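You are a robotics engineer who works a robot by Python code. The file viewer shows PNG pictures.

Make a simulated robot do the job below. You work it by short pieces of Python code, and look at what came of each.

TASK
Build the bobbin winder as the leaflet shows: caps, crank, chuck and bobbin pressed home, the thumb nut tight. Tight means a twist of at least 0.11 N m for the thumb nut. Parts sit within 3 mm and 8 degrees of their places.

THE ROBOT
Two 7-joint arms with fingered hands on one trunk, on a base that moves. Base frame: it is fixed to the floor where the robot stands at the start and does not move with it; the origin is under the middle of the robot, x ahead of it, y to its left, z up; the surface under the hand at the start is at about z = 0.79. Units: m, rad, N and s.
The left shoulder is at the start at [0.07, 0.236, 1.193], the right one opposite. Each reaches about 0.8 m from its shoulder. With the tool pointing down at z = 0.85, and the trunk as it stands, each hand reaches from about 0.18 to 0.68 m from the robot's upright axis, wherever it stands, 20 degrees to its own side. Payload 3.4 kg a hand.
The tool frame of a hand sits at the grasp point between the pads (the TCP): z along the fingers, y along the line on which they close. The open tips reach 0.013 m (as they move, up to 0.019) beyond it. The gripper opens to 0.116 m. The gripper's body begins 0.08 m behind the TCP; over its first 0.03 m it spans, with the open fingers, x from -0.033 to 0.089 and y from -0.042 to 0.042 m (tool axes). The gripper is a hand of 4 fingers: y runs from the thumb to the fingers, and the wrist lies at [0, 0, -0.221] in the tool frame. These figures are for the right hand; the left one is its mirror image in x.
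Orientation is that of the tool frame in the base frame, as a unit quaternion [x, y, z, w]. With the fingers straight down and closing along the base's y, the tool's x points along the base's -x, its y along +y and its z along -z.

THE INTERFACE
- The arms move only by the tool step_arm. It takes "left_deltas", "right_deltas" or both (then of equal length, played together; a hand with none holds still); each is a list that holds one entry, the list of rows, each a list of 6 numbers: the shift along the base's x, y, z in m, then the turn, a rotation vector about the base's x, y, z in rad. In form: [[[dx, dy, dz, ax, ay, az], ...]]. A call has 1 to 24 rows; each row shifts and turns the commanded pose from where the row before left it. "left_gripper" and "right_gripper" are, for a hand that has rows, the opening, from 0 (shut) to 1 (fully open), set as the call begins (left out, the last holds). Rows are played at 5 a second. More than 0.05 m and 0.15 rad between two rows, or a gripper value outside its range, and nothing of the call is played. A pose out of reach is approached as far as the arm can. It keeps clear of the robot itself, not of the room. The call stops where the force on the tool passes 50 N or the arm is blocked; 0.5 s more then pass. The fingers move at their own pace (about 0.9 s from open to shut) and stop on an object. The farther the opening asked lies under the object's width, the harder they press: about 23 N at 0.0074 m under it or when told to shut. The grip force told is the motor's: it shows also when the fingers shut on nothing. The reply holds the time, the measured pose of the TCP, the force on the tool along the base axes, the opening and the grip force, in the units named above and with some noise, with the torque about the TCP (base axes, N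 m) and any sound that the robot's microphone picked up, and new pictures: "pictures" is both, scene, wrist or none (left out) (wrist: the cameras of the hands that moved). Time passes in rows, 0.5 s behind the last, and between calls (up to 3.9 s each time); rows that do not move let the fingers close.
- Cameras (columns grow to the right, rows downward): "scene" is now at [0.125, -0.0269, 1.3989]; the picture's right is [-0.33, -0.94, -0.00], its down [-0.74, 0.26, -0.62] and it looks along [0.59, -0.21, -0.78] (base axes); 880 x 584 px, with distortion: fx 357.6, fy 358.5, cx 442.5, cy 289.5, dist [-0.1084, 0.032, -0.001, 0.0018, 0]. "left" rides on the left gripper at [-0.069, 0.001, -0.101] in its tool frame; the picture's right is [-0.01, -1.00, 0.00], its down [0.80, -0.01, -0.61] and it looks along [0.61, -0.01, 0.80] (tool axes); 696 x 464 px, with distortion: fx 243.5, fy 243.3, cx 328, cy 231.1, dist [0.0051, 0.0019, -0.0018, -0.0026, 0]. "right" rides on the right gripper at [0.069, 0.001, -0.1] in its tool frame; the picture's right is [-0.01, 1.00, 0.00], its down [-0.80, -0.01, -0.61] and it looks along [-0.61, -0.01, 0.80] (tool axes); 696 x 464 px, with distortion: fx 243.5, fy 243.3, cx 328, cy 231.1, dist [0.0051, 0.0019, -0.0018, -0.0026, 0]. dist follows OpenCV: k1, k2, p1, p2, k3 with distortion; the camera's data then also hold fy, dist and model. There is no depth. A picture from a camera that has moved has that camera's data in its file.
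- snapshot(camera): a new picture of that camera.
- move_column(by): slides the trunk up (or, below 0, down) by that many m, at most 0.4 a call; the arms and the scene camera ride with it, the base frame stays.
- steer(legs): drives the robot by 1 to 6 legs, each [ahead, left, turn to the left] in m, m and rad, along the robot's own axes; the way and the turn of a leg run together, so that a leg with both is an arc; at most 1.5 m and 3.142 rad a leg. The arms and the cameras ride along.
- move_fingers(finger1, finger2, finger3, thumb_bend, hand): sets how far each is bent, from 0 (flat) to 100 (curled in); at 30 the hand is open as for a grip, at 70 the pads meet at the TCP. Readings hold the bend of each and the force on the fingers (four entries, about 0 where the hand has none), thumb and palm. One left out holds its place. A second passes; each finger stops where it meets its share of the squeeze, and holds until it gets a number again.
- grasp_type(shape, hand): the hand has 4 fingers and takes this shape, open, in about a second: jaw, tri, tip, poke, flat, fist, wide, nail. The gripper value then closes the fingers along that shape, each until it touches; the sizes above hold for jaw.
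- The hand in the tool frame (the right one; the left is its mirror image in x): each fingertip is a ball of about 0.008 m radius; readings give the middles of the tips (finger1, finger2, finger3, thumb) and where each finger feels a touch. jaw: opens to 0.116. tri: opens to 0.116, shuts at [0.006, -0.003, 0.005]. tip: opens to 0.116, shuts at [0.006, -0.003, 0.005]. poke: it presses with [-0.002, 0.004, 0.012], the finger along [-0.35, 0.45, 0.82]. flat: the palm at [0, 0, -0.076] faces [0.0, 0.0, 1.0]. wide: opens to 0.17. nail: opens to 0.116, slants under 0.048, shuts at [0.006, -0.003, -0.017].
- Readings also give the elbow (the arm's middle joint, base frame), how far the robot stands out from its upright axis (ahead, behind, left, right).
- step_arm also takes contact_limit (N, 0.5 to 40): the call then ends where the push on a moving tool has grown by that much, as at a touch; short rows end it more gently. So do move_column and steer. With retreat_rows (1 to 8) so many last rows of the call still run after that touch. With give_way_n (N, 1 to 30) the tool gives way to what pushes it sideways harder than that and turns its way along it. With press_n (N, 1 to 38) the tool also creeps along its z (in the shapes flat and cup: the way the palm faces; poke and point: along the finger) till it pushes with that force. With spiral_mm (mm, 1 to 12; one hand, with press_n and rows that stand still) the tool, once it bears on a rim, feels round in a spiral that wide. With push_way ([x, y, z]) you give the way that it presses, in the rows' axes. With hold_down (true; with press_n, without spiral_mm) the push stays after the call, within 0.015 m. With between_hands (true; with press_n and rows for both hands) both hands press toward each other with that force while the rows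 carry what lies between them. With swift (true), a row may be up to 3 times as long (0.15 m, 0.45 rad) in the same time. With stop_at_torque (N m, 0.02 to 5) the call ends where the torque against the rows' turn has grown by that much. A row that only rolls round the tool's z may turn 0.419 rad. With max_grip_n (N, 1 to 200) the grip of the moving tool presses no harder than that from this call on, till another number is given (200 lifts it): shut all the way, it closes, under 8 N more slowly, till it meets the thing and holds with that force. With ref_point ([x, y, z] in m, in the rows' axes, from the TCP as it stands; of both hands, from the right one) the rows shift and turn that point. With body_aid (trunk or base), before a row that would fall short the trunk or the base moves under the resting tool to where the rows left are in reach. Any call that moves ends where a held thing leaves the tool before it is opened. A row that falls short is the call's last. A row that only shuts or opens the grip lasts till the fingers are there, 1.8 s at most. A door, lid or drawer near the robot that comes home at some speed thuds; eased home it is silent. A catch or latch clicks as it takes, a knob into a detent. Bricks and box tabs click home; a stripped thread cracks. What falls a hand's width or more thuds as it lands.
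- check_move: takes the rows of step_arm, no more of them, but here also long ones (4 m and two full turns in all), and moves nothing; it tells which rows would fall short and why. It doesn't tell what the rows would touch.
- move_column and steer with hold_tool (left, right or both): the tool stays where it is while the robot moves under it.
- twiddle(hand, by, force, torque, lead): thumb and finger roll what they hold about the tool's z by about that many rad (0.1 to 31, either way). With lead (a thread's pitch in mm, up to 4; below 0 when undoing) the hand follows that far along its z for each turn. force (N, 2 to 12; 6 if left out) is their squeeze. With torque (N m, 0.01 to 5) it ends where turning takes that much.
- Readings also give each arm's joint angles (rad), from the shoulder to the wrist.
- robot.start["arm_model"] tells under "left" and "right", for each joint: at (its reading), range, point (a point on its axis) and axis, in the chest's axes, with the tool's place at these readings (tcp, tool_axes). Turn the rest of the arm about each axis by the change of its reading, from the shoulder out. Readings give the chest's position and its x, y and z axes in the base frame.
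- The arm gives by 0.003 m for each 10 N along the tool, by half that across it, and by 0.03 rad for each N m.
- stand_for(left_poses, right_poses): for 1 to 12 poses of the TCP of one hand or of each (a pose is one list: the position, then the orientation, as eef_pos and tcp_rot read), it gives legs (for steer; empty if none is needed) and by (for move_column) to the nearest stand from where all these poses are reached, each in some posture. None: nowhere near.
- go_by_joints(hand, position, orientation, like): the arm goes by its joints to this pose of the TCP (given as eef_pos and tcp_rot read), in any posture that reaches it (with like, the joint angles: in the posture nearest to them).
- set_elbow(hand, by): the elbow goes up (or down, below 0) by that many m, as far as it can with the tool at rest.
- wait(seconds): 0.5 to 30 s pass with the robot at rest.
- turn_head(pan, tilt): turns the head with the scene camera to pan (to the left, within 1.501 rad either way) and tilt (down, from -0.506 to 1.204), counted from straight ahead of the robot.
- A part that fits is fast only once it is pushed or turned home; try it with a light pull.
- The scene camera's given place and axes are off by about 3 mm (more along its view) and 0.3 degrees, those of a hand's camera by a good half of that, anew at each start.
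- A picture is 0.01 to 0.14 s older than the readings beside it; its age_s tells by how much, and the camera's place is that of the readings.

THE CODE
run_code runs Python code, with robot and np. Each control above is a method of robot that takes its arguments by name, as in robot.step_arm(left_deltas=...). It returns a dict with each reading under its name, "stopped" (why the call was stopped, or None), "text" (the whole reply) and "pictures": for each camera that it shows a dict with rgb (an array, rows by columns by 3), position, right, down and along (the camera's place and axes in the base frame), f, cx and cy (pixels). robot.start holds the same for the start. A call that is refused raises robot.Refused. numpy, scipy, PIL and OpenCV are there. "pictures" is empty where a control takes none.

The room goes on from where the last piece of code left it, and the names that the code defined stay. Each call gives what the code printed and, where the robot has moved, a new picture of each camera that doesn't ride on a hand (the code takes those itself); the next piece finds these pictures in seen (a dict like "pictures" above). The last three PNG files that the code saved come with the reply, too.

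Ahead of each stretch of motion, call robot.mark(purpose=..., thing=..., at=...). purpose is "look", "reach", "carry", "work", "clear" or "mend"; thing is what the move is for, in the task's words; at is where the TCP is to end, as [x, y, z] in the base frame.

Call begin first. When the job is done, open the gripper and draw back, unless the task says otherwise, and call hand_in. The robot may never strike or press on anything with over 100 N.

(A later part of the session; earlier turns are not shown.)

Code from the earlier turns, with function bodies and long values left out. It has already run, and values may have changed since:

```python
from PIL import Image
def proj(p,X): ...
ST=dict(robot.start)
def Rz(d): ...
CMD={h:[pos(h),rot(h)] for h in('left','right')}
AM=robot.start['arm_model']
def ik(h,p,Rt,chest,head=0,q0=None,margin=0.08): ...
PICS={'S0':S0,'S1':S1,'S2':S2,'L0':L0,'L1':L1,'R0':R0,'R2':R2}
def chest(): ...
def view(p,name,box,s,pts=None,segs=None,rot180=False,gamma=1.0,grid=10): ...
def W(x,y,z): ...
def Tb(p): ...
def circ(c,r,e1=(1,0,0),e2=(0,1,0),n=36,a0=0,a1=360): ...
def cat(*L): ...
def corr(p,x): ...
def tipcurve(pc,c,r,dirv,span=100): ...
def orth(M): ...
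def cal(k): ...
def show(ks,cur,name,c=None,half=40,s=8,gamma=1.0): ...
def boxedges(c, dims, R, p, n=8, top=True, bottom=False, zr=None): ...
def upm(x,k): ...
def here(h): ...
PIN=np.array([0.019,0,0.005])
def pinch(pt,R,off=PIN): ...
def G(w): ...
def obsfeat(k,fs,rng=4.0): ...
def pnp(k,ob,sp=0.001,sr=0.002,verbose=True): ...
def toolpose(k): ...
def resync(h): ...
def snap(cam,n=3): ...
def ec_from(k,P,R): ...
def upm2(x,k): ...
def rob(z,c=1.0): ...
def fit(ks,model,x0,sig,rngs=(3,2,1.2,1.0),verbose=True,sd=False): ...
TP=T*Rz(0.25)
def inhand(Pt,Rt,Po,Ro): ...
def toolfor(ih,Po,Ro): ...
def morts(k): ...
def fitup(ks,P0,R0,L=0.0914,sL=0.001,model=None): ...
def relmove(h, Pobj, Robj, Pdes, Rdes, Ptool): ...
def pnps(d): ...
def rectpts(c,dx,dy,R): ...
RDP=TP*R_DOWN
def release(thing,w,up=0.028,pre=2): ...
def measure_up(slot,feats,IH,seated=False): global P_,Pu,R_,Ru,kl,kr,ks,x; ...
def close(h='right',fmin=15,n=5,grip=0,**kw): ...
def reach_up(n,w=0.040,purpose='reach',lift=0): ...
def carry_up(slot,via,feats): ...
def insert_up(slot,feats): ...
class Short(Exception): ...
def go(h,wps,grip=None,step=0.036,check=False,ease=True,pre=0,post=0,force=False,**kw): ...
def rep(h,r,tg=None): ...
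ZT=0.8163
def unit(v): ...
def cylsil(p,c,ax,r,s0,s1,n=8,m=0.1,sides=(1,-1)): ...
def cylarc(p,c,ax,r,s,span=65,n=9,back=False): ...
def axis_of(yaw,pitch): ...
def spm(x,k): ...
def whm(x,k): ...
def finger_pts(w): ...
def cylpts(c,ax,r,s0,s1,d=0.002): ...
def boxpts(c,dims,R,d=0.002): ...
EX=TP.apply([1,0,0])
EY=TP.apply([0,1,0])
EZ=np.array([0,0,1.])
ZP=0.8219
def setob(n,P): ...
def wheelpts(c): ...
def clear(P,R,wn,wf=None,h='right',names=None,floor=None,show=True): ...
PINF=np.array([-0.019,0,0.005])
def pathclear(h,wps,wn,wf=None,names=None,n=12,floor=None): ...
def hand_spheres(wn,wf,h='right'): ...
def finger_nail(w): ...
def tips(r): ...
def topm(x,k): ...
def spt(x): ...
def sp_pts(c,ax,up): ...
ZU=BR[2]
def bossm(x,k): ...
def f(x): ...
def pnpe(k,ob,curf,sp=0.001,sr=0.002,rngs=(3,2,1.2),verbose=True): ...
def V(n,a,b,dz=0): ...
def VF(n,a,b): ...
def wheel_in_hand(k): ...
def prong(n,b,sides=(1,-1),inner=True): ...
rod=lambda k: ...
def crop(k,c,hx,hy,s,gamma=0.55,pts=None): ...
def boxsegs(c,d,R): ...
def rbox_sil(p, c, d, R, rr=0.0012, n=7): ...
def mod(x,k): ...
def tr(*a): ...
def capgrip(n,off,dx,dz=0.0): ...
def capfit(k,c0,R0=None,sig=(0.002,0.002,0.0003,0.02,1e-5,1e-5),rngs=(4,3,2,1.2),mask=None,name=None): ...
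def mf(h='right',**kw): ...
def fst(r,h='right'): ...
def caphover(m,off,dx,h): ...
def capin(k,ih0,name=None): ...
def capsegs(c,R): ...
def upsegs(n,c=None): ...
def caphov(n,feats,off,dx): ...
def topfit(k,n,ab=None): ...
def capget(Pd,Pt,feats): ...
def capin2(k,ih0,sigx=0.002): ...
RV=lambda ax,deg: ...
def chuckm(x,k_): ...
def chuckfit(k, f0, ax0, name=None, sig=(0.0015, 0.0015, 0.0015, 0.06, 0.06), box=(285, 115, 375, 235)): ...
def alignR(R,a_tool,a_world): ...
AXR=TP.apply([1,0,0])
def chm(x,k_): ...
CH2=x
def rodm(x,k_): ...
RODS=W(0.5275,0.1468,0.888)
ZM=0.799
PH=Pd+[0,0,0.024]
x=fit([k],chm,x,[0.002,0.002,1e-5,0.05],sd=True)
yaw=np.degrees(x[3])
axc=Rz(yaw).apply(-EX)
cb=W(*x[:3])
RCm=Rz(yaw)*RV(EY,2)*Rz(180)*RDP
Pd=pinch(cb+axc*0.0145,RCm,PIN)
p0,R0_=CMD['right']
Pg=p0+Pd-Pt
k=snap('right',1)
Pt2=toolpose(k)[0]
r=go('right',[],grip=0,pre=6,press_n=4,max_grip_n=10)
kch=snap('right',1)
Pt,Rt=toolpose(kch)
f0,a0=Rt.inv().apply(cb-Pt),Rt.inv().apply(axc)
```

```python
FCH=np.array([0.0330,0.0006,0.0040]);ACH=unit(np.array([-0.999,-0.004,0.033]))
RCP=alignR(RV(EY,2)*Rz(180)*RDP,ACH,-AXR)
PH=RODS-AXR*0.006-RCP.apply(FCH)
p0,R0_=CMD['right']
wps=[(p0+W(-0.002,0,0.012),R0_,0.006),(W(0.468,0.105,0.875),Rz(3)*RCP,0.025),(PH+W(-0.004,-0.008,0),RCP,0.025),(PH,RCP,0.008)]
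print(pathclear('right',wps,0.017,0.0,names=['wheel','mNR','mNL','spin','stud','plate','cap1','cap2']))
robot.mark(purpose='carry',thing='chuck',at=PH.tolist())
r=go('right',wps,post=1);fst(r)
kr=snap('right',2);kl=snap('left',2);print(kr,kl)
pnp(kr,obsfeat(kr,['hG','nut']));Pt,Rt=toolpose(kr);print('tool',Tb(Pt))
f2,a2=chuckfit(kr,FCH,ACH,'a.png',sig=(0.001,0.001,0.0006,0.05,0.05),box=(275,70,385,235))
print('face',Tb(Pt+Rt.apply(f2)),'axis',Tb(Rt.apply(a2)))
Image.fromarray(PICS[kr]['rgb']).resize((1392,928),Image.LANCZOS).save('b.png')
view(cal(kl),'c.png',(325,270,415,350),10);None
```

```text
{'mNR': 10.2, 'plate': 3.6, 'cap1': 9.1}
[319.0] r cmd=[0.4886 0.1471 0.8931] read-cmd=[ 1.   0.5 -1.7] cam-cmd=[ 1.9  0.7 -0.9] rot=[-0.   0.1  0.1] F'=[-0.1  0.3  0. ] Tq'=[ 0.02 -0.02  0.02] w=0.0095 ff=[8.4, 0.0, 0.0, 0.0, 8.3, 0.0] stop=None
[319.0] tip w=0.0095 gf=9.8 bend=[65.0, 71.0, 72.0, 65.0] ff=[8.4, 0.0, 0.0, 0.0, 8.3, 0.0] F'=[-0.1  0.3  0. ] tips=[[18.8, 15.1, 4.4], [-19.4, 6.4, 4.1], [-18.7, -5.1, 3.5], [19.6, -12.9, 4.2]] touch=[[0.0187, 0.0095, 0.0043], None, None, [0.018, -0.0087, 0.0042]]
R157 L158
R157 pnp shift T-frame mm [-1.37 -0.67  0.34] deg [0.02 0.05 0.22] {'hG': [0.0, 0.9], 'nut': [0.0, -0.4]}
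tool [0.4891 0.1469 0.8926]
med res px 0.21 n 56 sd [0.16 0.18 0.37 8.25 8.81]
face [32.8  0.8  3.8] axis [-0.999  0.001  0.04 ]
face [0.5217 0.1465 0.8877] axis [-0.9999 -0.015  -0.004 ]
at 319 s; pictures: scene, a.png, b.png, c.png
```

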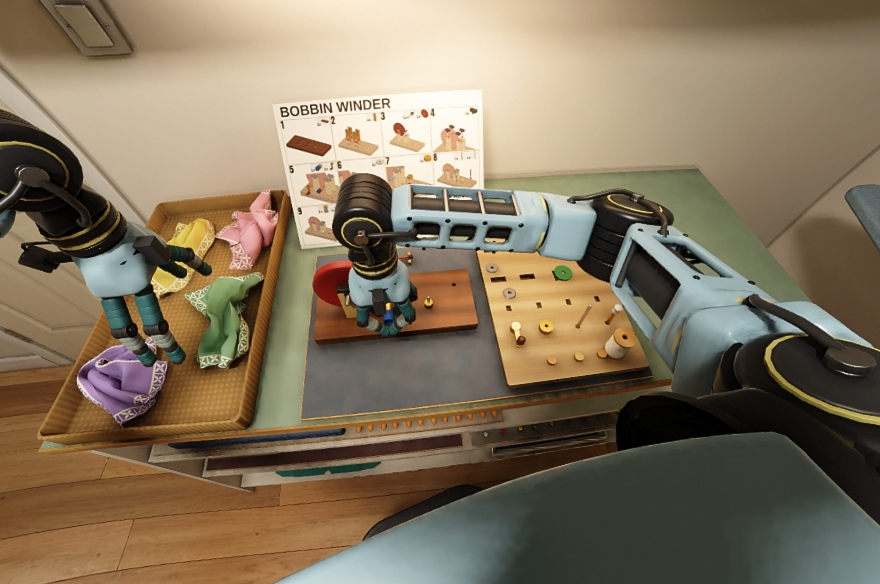

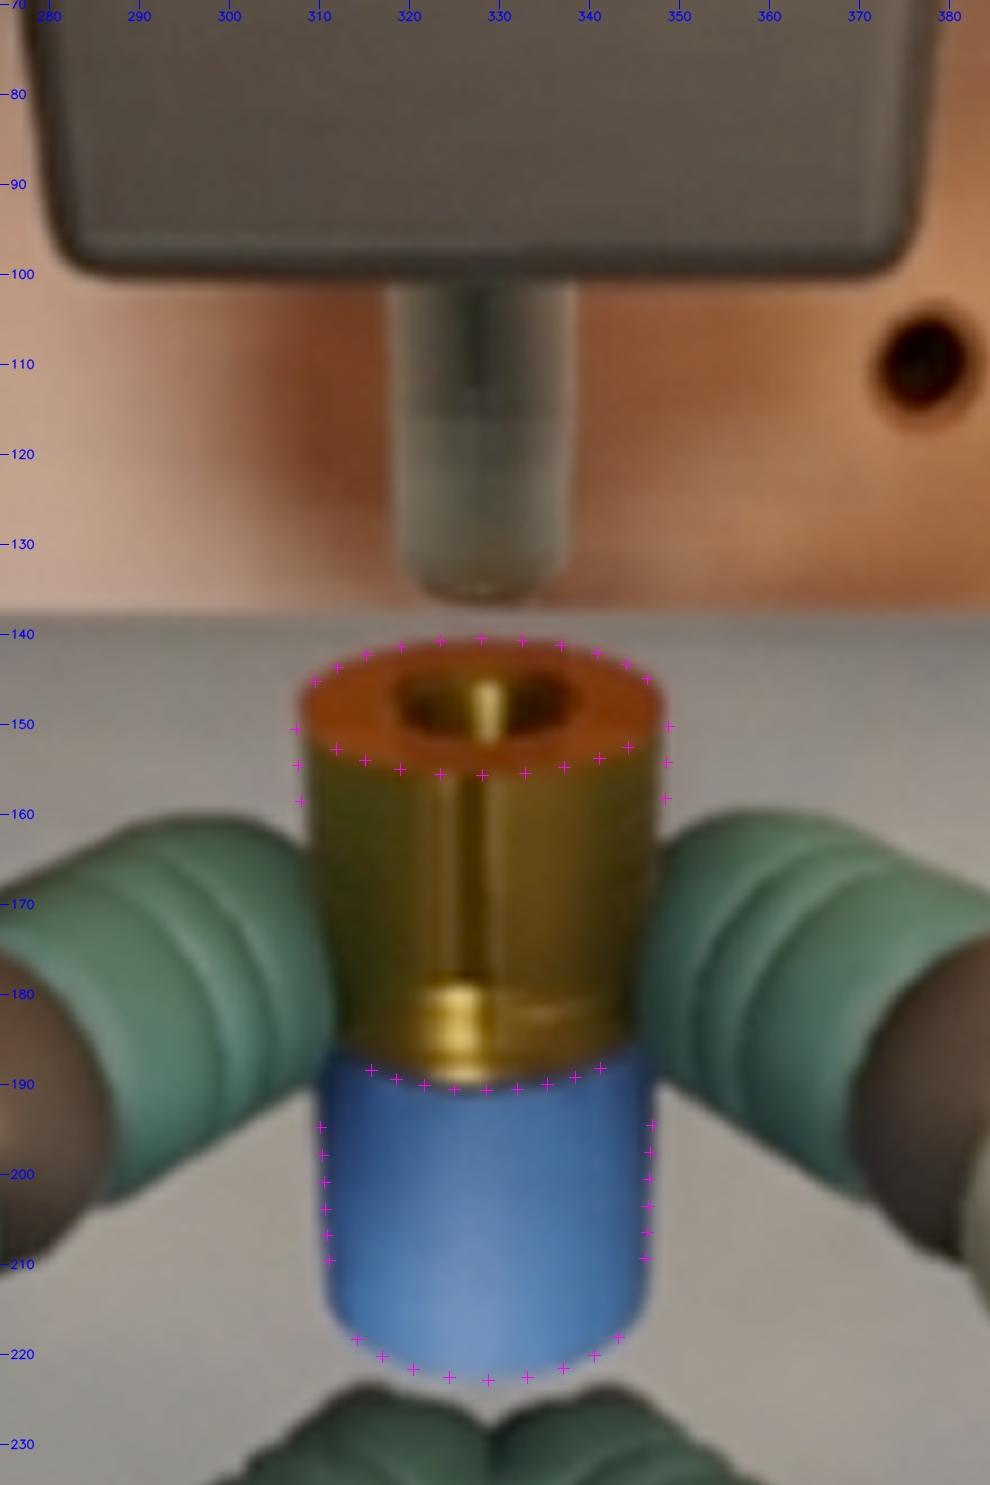

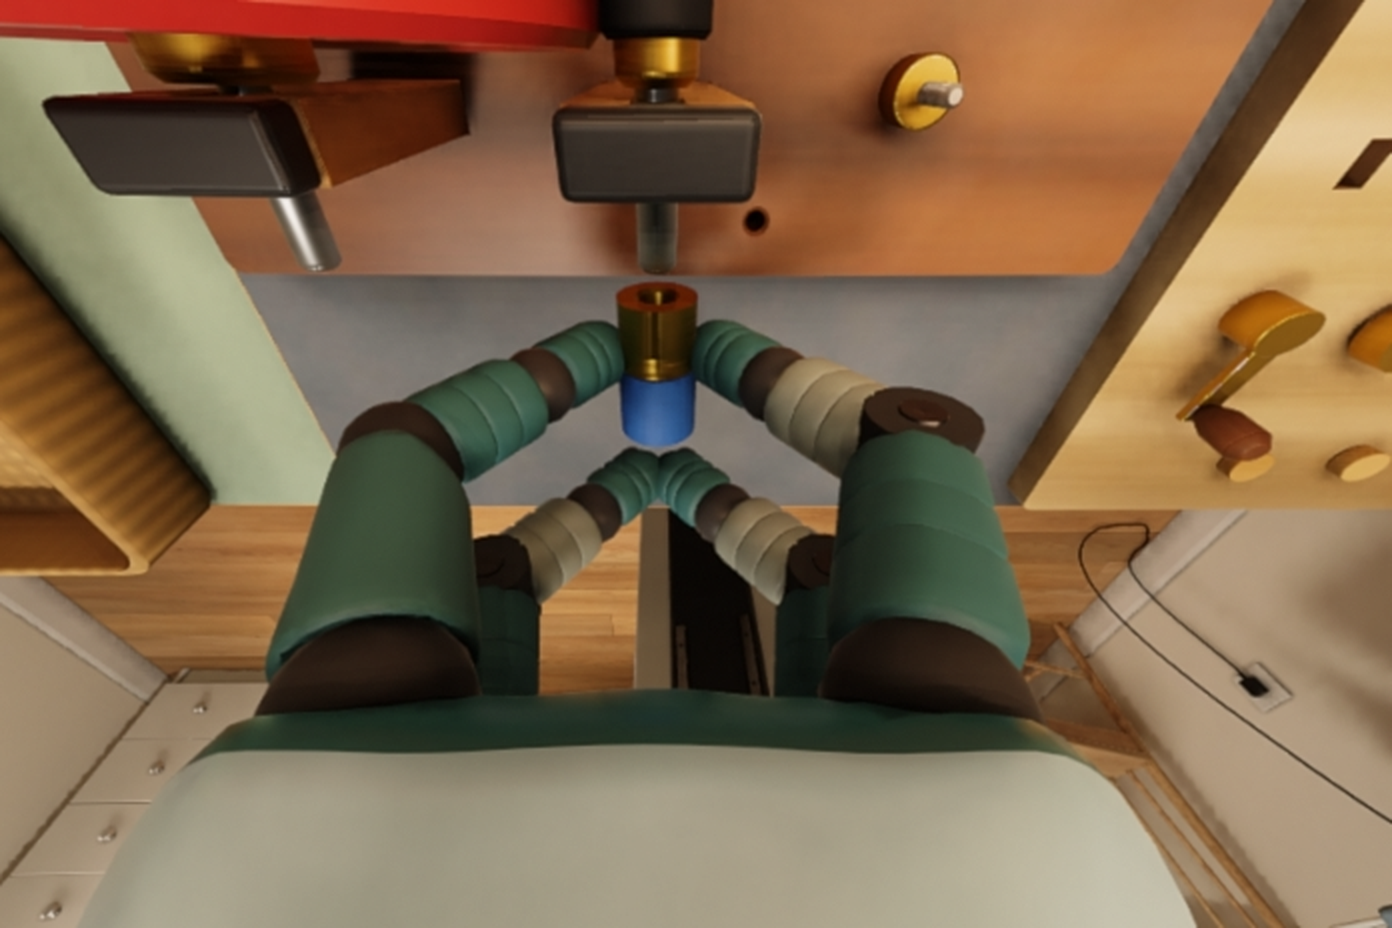

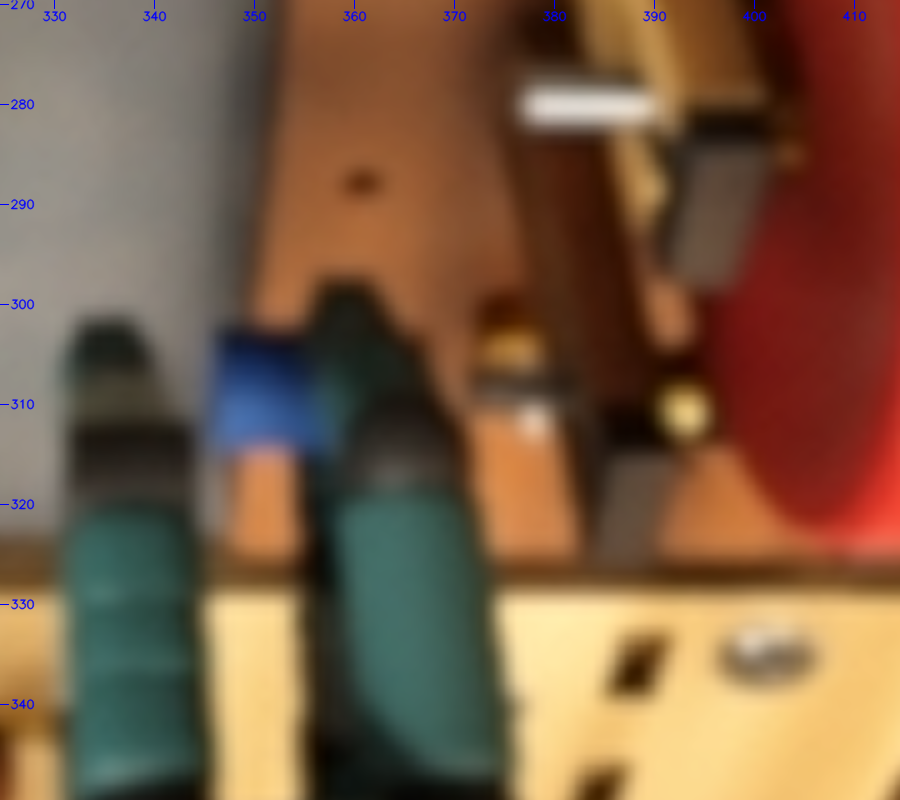

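```python
p0,R0_=CMD['right']
Pe=p0+AXR*0.022+W(0,0.0001,0.0003)
robot.mark(purpose='work',thing='chuck',at=Pe.tolist())
r=go('right',[(Pe,R0_,0.002)],ease=False,contact_limit=5);fst(r)
kr=snap('right',2);kl=snap('left',2);print(kr,kl)
pnp(kr,obsfeat(kr,['nut','washer']));Pt,Rt=toolpose(kr);print('tool',Tb(Pt),'face',Tb(Pt+Rt.apply(f2)))
view(cal(kr),'a.png',(240,40,420,240),6,gamma=0.7)
view(cal(kl),'c.png',(325,270,415,350),10);None
```

```text
[321.8] r cmd=[0.5106 0.1473 0.8934] read-cmd=[-1.6  0.4 -1.7] cam-cmd=[-1.4  0.5 -1.1] rot=[-0.   0.1  0.3] F'=[-0.8  0.3  1.6] Tq'=[0.02 0.01 0.01] w=0.0095 ff=[8.6, 0.1, 0.0, 0.0, 8.7, 0.1] stop=None
[321.8] tip w=0.0095 gf=9.5 bend=[65.0, 71.0, 72.0, 65.0] ff=[8.6, 0.1, 0.0, 0.0, 8.7, 0.1] F'=[-0.8  0.3  1.6] tips=[[18.8, 15.1, 4.4], [-19.4, 6.4, 4.1], [-18.7, -5.1, 3.5], [19.6, -12.9, 4.2]] touch=[[0.0174, 0.0099, 0.004], None, None, [0.0179, -0.0086, 0.004]]
R159 L160
R159 pnp shift T-frame mm [ 0.04  0.   -0.03] deg [ 0. -0.  0.] {'nut': [-0.0, -0.0]}
tool [0.5093 0.1478 0.8922] face [0.5419 0.1474 0.8873]
at 322 s; pictures: scene, a.png, c.png
```

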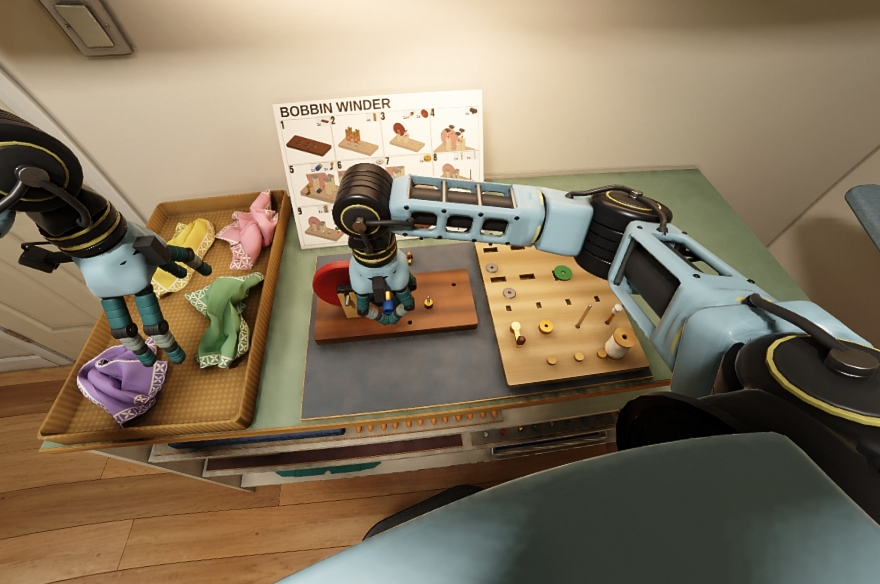

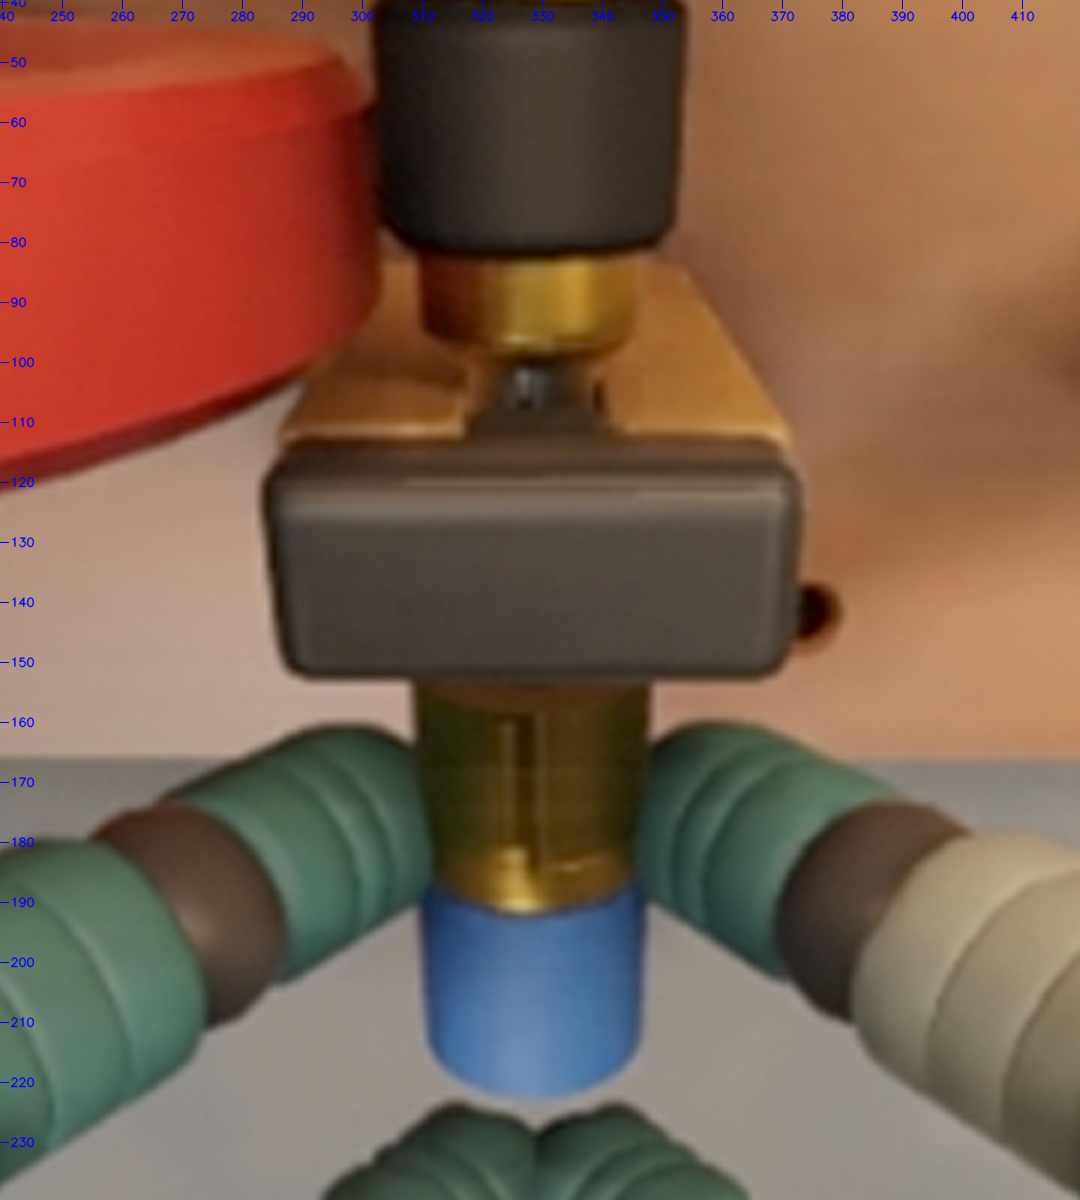

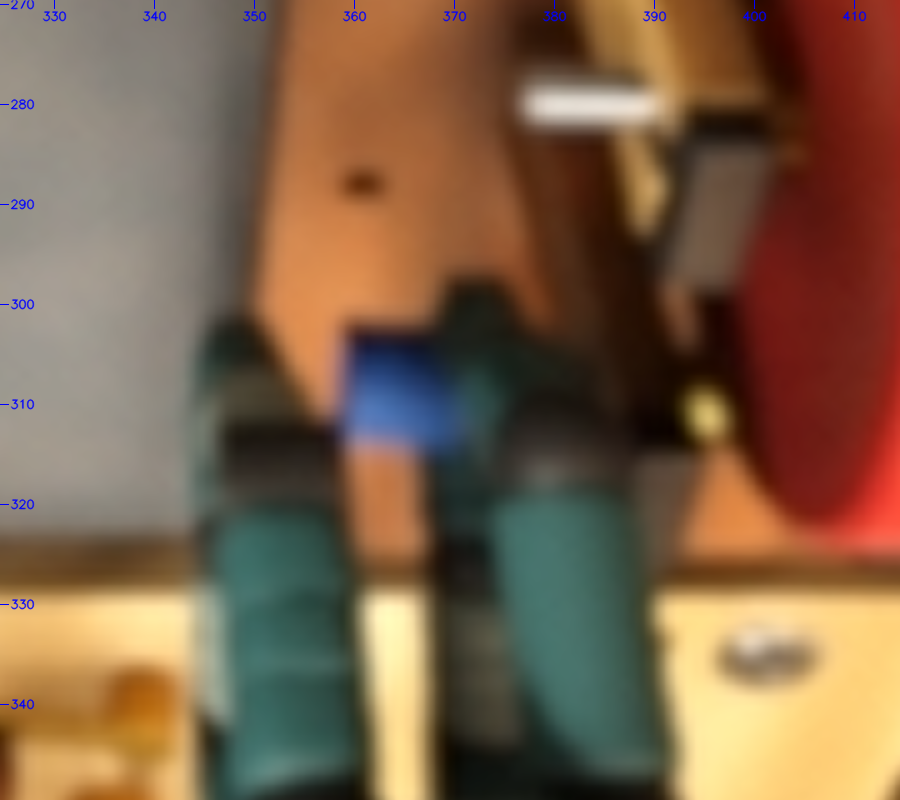

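```python
p0,R0_=CMD['right']
Pe=p0+AXR*0.007+W(0,0,0.0005)
r=go('right',[(Pe,R0_,0.001)],ease=False,contact_limit=6,grip=0,max_grip_n=18,pre=1);fst(r)
kr=snap('right',2);kl=snap('left',2);print(kr,kl)
pnp(kr,obsfeat(kr,['nut','washer']));Pt,Rt=toolpose(kr);print('tool',Tb(Pt),'face',Tb(Pt+Rt.apply(f2)))
view(cal(kr),'a.png',(240,40,420,240),6,gamma=0.7)
view(cal(kl),'c.png',(325,270,415,350),10);None
```

```text
[324.4] r cmd=[0.5176 0.1473 0.8939] read-cmd=[-2.   0.3 -1.9] cam-cmd=[-1.6  0.8 -2.4] rot=[-0.1  0.1  0.1] F'=[-3.8 -0.7  1.2] Tq'=[ 0.03 -0.01 -0.02] w=0.0098 ff=[16.3, 0.0, 0.0, 0.1, 16.4, 0.0] stop=stopped in row 9 (right hand): the force on the tool changed by as muc heard: snap
[324.4] tip w=0.0098 gf=17.9 bend=[66.0, 71.0, 72.0, 65.0] ff=[16.3, 0.0, 0.0, 0.1, 16.4, 0.0] F'=[-3.8 -0.7  1.2] tips=[[19.0, 14.8, 3.9], [-19.4, 6.4, 4.1], [-18.9, -3.9, 4.0], [17.9, -13.3, 3.8]] touch=[[0.0184, 0.0094, 0.0041], None, None, [0.0176, -0.0091, 0.0048]]
R161 L162
R161 pnp shift T-frame mm [ 0.05 -0.36  0.58] deg [-0.05  0.01  0.01] {'nut': [0.0, 0.0]}
tool [0.5161 0.1477 0.8921] face [0.5487 0.1472 0.8872]
at 325 s; pictures: scene, a.png, c.png
```

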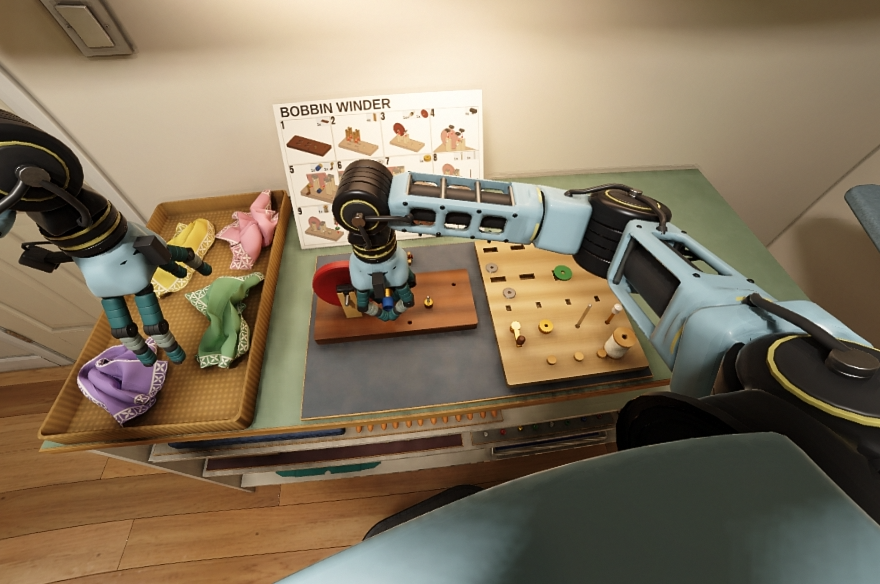

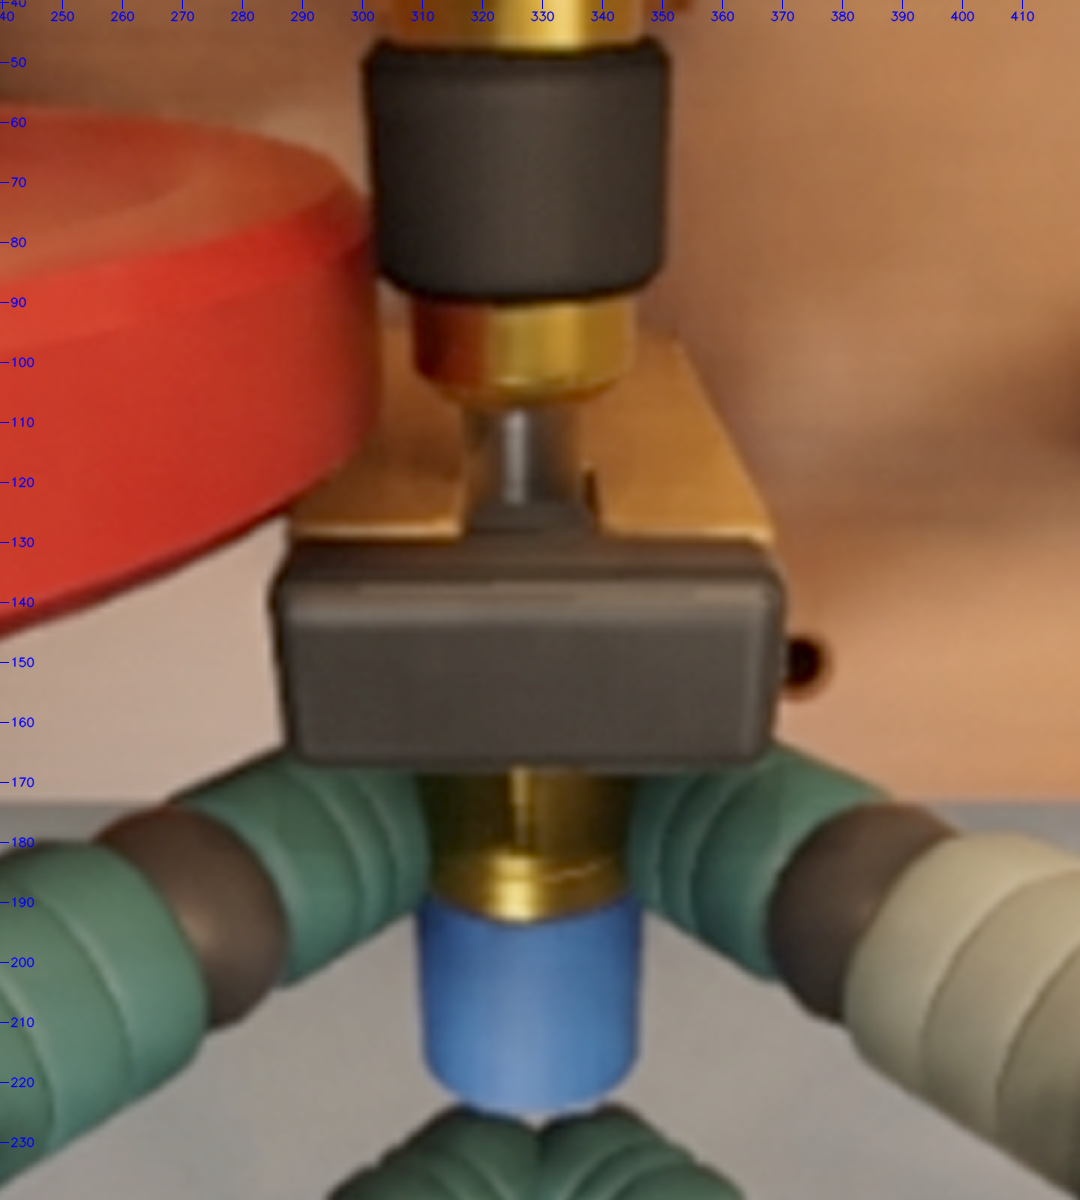

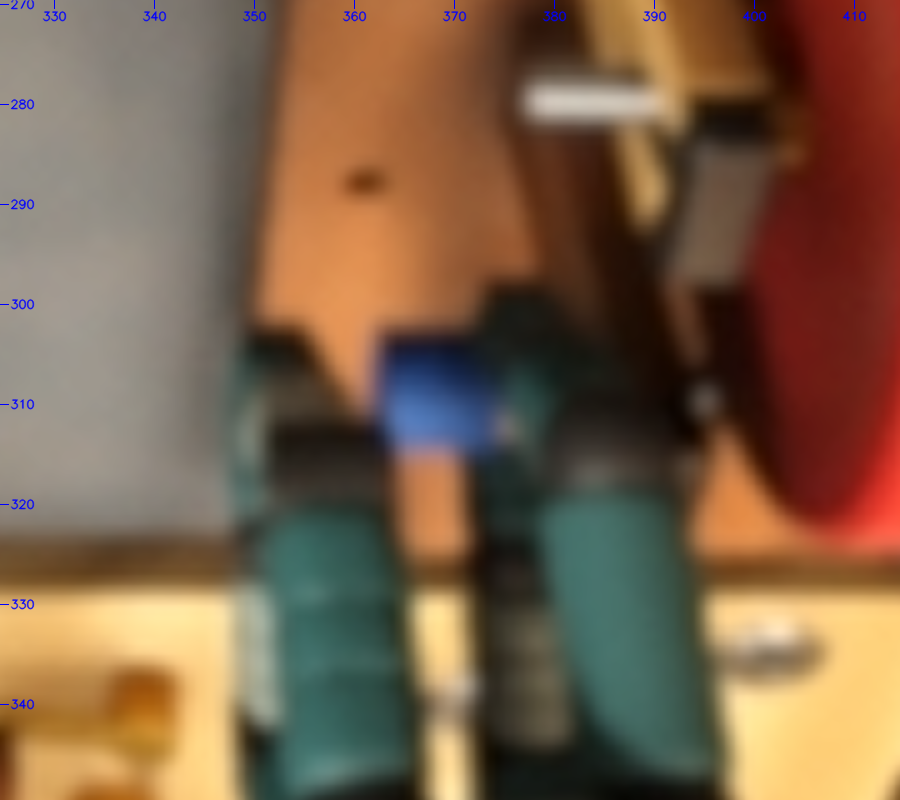

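```python
p0,R0_=CMD['right']
Pe=p0-AXR*0.0095+W(0,-0.0004,0.0003)
robot.mark(purpose='work',thing='chuck',at=Pe.tolist())
r=go('right',[(Pe,R0_,0.002)],ease=False,contact_limit=8,post=1);fst(r)
kr=snap('right',2);kl=snap('left',2);print(kr,kl)
pnp(kr,obsfeat(kr,['nut','hG']));Pt,Rt=toolpose(kr);print('tool',Tb(Pt),'face',Tb(Pt+Rt.apply(f2)))
c,Rc=capfit(kr,W(0.550,0.1468,ZU+0.0062),sig=(0.003,0.002,0.0005,0.02,1e-5,1e-5),rngs=(6,4,3,2,1.2));print('NR cap',Tb(c))
view(cal(kr),'a.png',(200,0,420,240),5,gamma=0.7)
view(cal(kl),'c.png',(325,270,415,350),10);None
```

```text
[326.0] r cmd=[0.5064 0.1475 0.892 ] read-cmd=[ 0.5 -0.9 -0.1] cam-cmd=[ 1.7 -1.3  1. ] rot=[ 0.1  0.  -0. ] F'=[ 0.2 -0.9 -1.4] Tq'=[-0.    0.03 -0.03] w=0.0098 ff=[16.1, 0.1, 0.0, 0.0, 16.3, 0.0] stop=None
[326.0] tip w=0.0098 gf=17.9 bend=[66.0, 71.0, 72.0, 65.0] ff=[16.1, 0.1, 0.0, 0.0, 16.3, 0.0] F'=[ 0.2 -0.9 -1.4] tips=[[19.0, 14.8, 3.9], [-19.4, 6.4, 4.1], [-18.9, -3.9, 4.0], [19.0, -13.7, 3.5]] touch=[[0.0179, 0.008, 0.0044], None, None, [0.0177, -0.008, 0.0044]]
R163 L164
R163 pnp shift T-frame mm [-0.64  1.27  0.7 ] deg [0.06 0.04 0.18] {'nut': [0.1, -0.3], 'hG': [-0.2, 0.4]}
tool [0.5074 0.1473 0.8938] face [0.54   0.1469 0.8889]
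med res px 0.23 n 39 sd 
NR cap [0.5499 0.1478 0.9059]
at 326 s; pictures: scene, a.png, c.png
```

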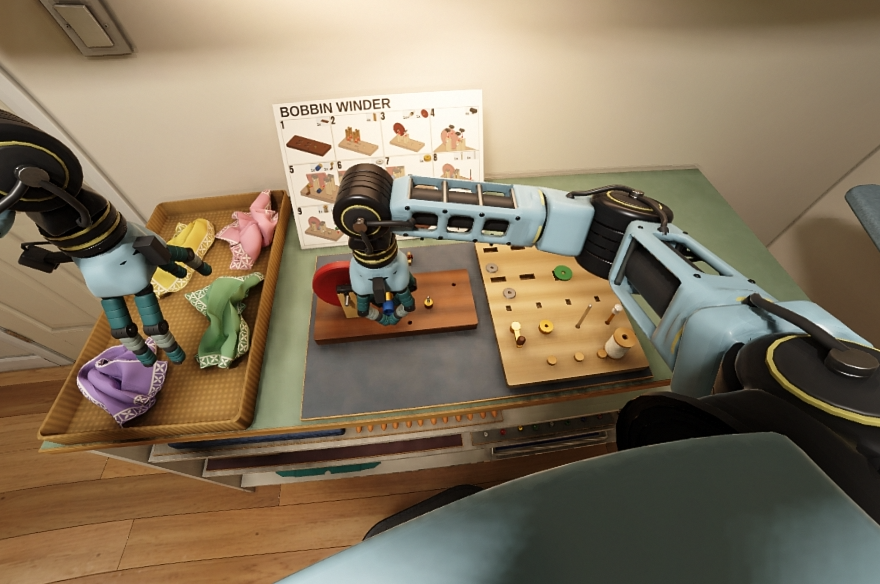

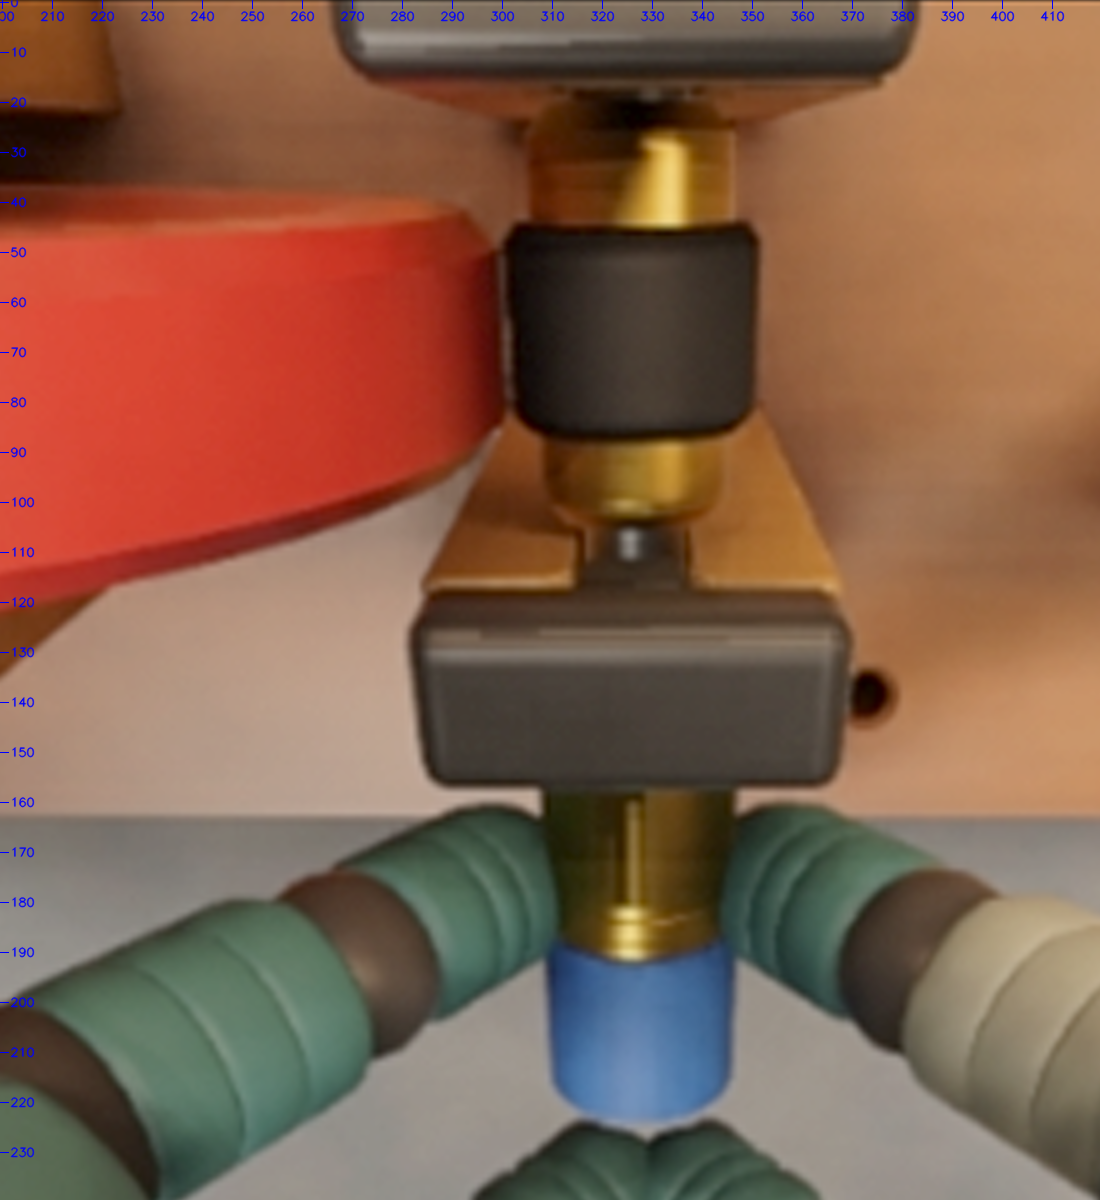

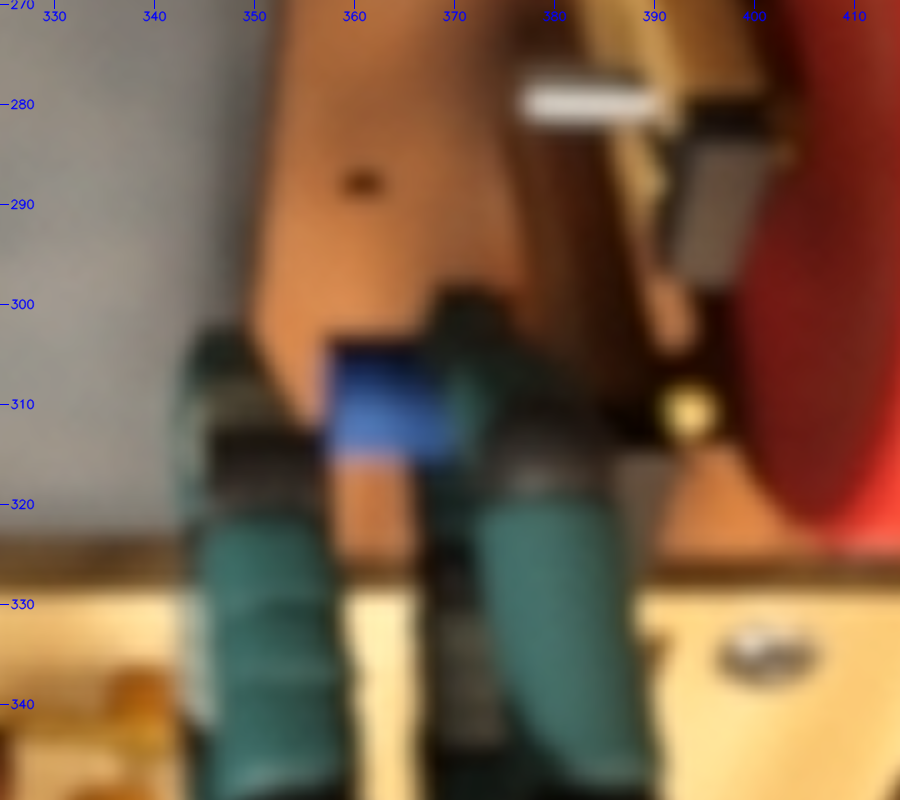

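```python
pnp('R100',obsfeat('R100',['hG','tNL','tFL','tFR','nut','washer']),verbose=False)
def crankm(x,k_):
    # x: hub x,y, top z, r, handle x,y, handle top z, r top, r mid, z mid
    p=cal(k_);c=W(x[0],x[1],0);h=W(x[4],x[5],0);o=[]
    d=unit(h-c);e=np.cross(EZ,d)
    o.append(circ(c+EZ*x[2],x[3]-0.0002,d,e,16,45,315))
    if k_ in('R121','R73','R152','R157','R131'): o.append(cylsil(p,c,EZ,x[3],ZT+0.002,x[2]-0.002,5))
    if k_ in('R100','R121','R103'): o.append(circ(h+EZ*x[6],x[7],d,e,12))
    if k_ in('R121','R152','R157'): o.append(cylsil(p,h,EZ,x[8],x[9]-0.002,x[9]+0.002,3))
    return cat(*o)
kk=['R100','R103','R121','R73','R152','R157']
xc=fit(kk,crankm,[0.4865,-0.074,0.832,0.008,0.4507,-0.075,0.851,0.0035,0.0063,0.842],[0.002,0.002,0.002,0.001,0.002,0.002,0.002,0.001,0.001,0.0001],sd=True);print(xc)
ims=[]
for k_ in kk:
    uv=proj(cal(k_),W(0.468,-0.0745,0.835))[0];ims.append(view(cal(k_),None,(uv[0]-60,uv[1]-75,uv[0]+60,uv[1]+75),5,gamma=0.7,pts=crankm(xc,k_)[0])[:740,:590])
Image.fromarray(np.vstack([np.hstack(ims[:3]),np.hstack(ims[3:])])).save('c.png')
print(chest())
for nm,base,off in(('cam near',RDP,PINF),('cam far',Rz(180)*RDP,PIN)):
    for al in(20,30,45):
        Rp=RV(EY,al)*base;Rq=RV(EY,al-90)*base
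        q,e,ea,pts=ik('right',pinch(W(0.4865,-0.074,0.827),Rp,off),Rp,*chest(),q0=np.array(ST['right_joint angles'])+(np.array([0,0,0,0,0,0,3.0]) if nm=='cam near' else 0))
        q2=q
        for t in np.linspace(0,1,8)[1:]:
            Rt_=RV(EY,al-90*t)*base;q2,e2,ea2,pts2=ik('right',pinch(W(0.4865+0.04*t,-0.074+0.29*t,0.827+0.061*t),Rt_,off),Rt_,*chest(),q0=q2)
        print(nm,al,'pick',q.round(2),round(e,4),round(ea,3),'place',q2.round(2),round(e2,4),round(ea2,3),'elbow',Tb(pts2[3]).round(2),'wrist',Tb(pts2[5]).round(2))
print(np.array(AM['right']['range']).round(2).tolist())
```

```text
med res px 0.33 n 137 sd [0.09 0.08 0.12 0.06 0.07 0.07 0.36 0.05 0.13 0.1 ]
[ 0.4865 -0.0742  0.8323  0.0087  0.4507 -0.0743  0.8502  0.0036  0.0059  0.842 ]
(array([0.0786, 0.0796, 1.1899]), np.float64(7.995597858068201))
cam near 20 pick [ 0.92  1.19 -1.28  1.92 -1.6   1.54  2.57] 0.0 0.0 place [ 1.02  0.28 -1.5   1.83 -2.78  1.73  2.92] 0.0117 0.65 elbow [ 0.43 -0.09  1.05] wrist [0.38 0.21 1.05]
cam near 30 pick [ 0.9   1.08 -1.23  1.73 -1.49  1.69  2.48] 0.0 0.0 place [ 0.95  0.29 -1.4   1.84 -2.78  1.74  2.92] 0.0093 0.514 elbow [ 0.43 -0.1   1.04] wrist [0.39 0.21 1.06]
cam near 45 pick [ 0.88  0.91 -1.18  1.42 -1.4   1.91  2.37] 0.0 0.0 place [ 0.85  0.26 -1.26  1.84 -2.78  1.79  2.92] 0.0057 0.312 elbow [ 0.41 -0.09  1.02] wrist [0.4  0.21 1.07]
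cam far 20 pick [ 0.92  1.19 -1.28  1.92 -1.6   1.54 -0.58] 0.0 0.0 place [ 1.38 -0.06 -2.22  1.71 -2.78  1.86  0.81] 0.0 0.0 elbow [0.44 0.   1.12] wrist [0.31 0.22 0.95]
cam far 30 pick [ 0.9   1.08 -1.23  1.73 -1.5   1.69 -0.66] 0.0 0.0 place [ 1.33  0.08 -2.04  1.79 -2.78  1.81  0.65] 0.0 0.0 elbow [ 0.45 -0.03  1.11] wrist [0.32 0.22 0.98]
cam far 45 pick [ 0.88  0.91 -1.18  1.42 -1.4   1.92 -0.77] 0.0 0.0 place [ 1.12  0.23 -1.68  1.85 -2.78  1.78  0.33] 0.0 0.0 elbow [ 0.44 -0.07  1.07] wrist [0.35 0.22 1.03]
[[-1.15, 2.97], [-0.4, 2.57], [-2.57, 2.57], [0.03, 2.51], [-2.86, 2.86], [-2.01, 2.01], [-3.0, 3.0]]
at 326 s; pictures: c.png
```

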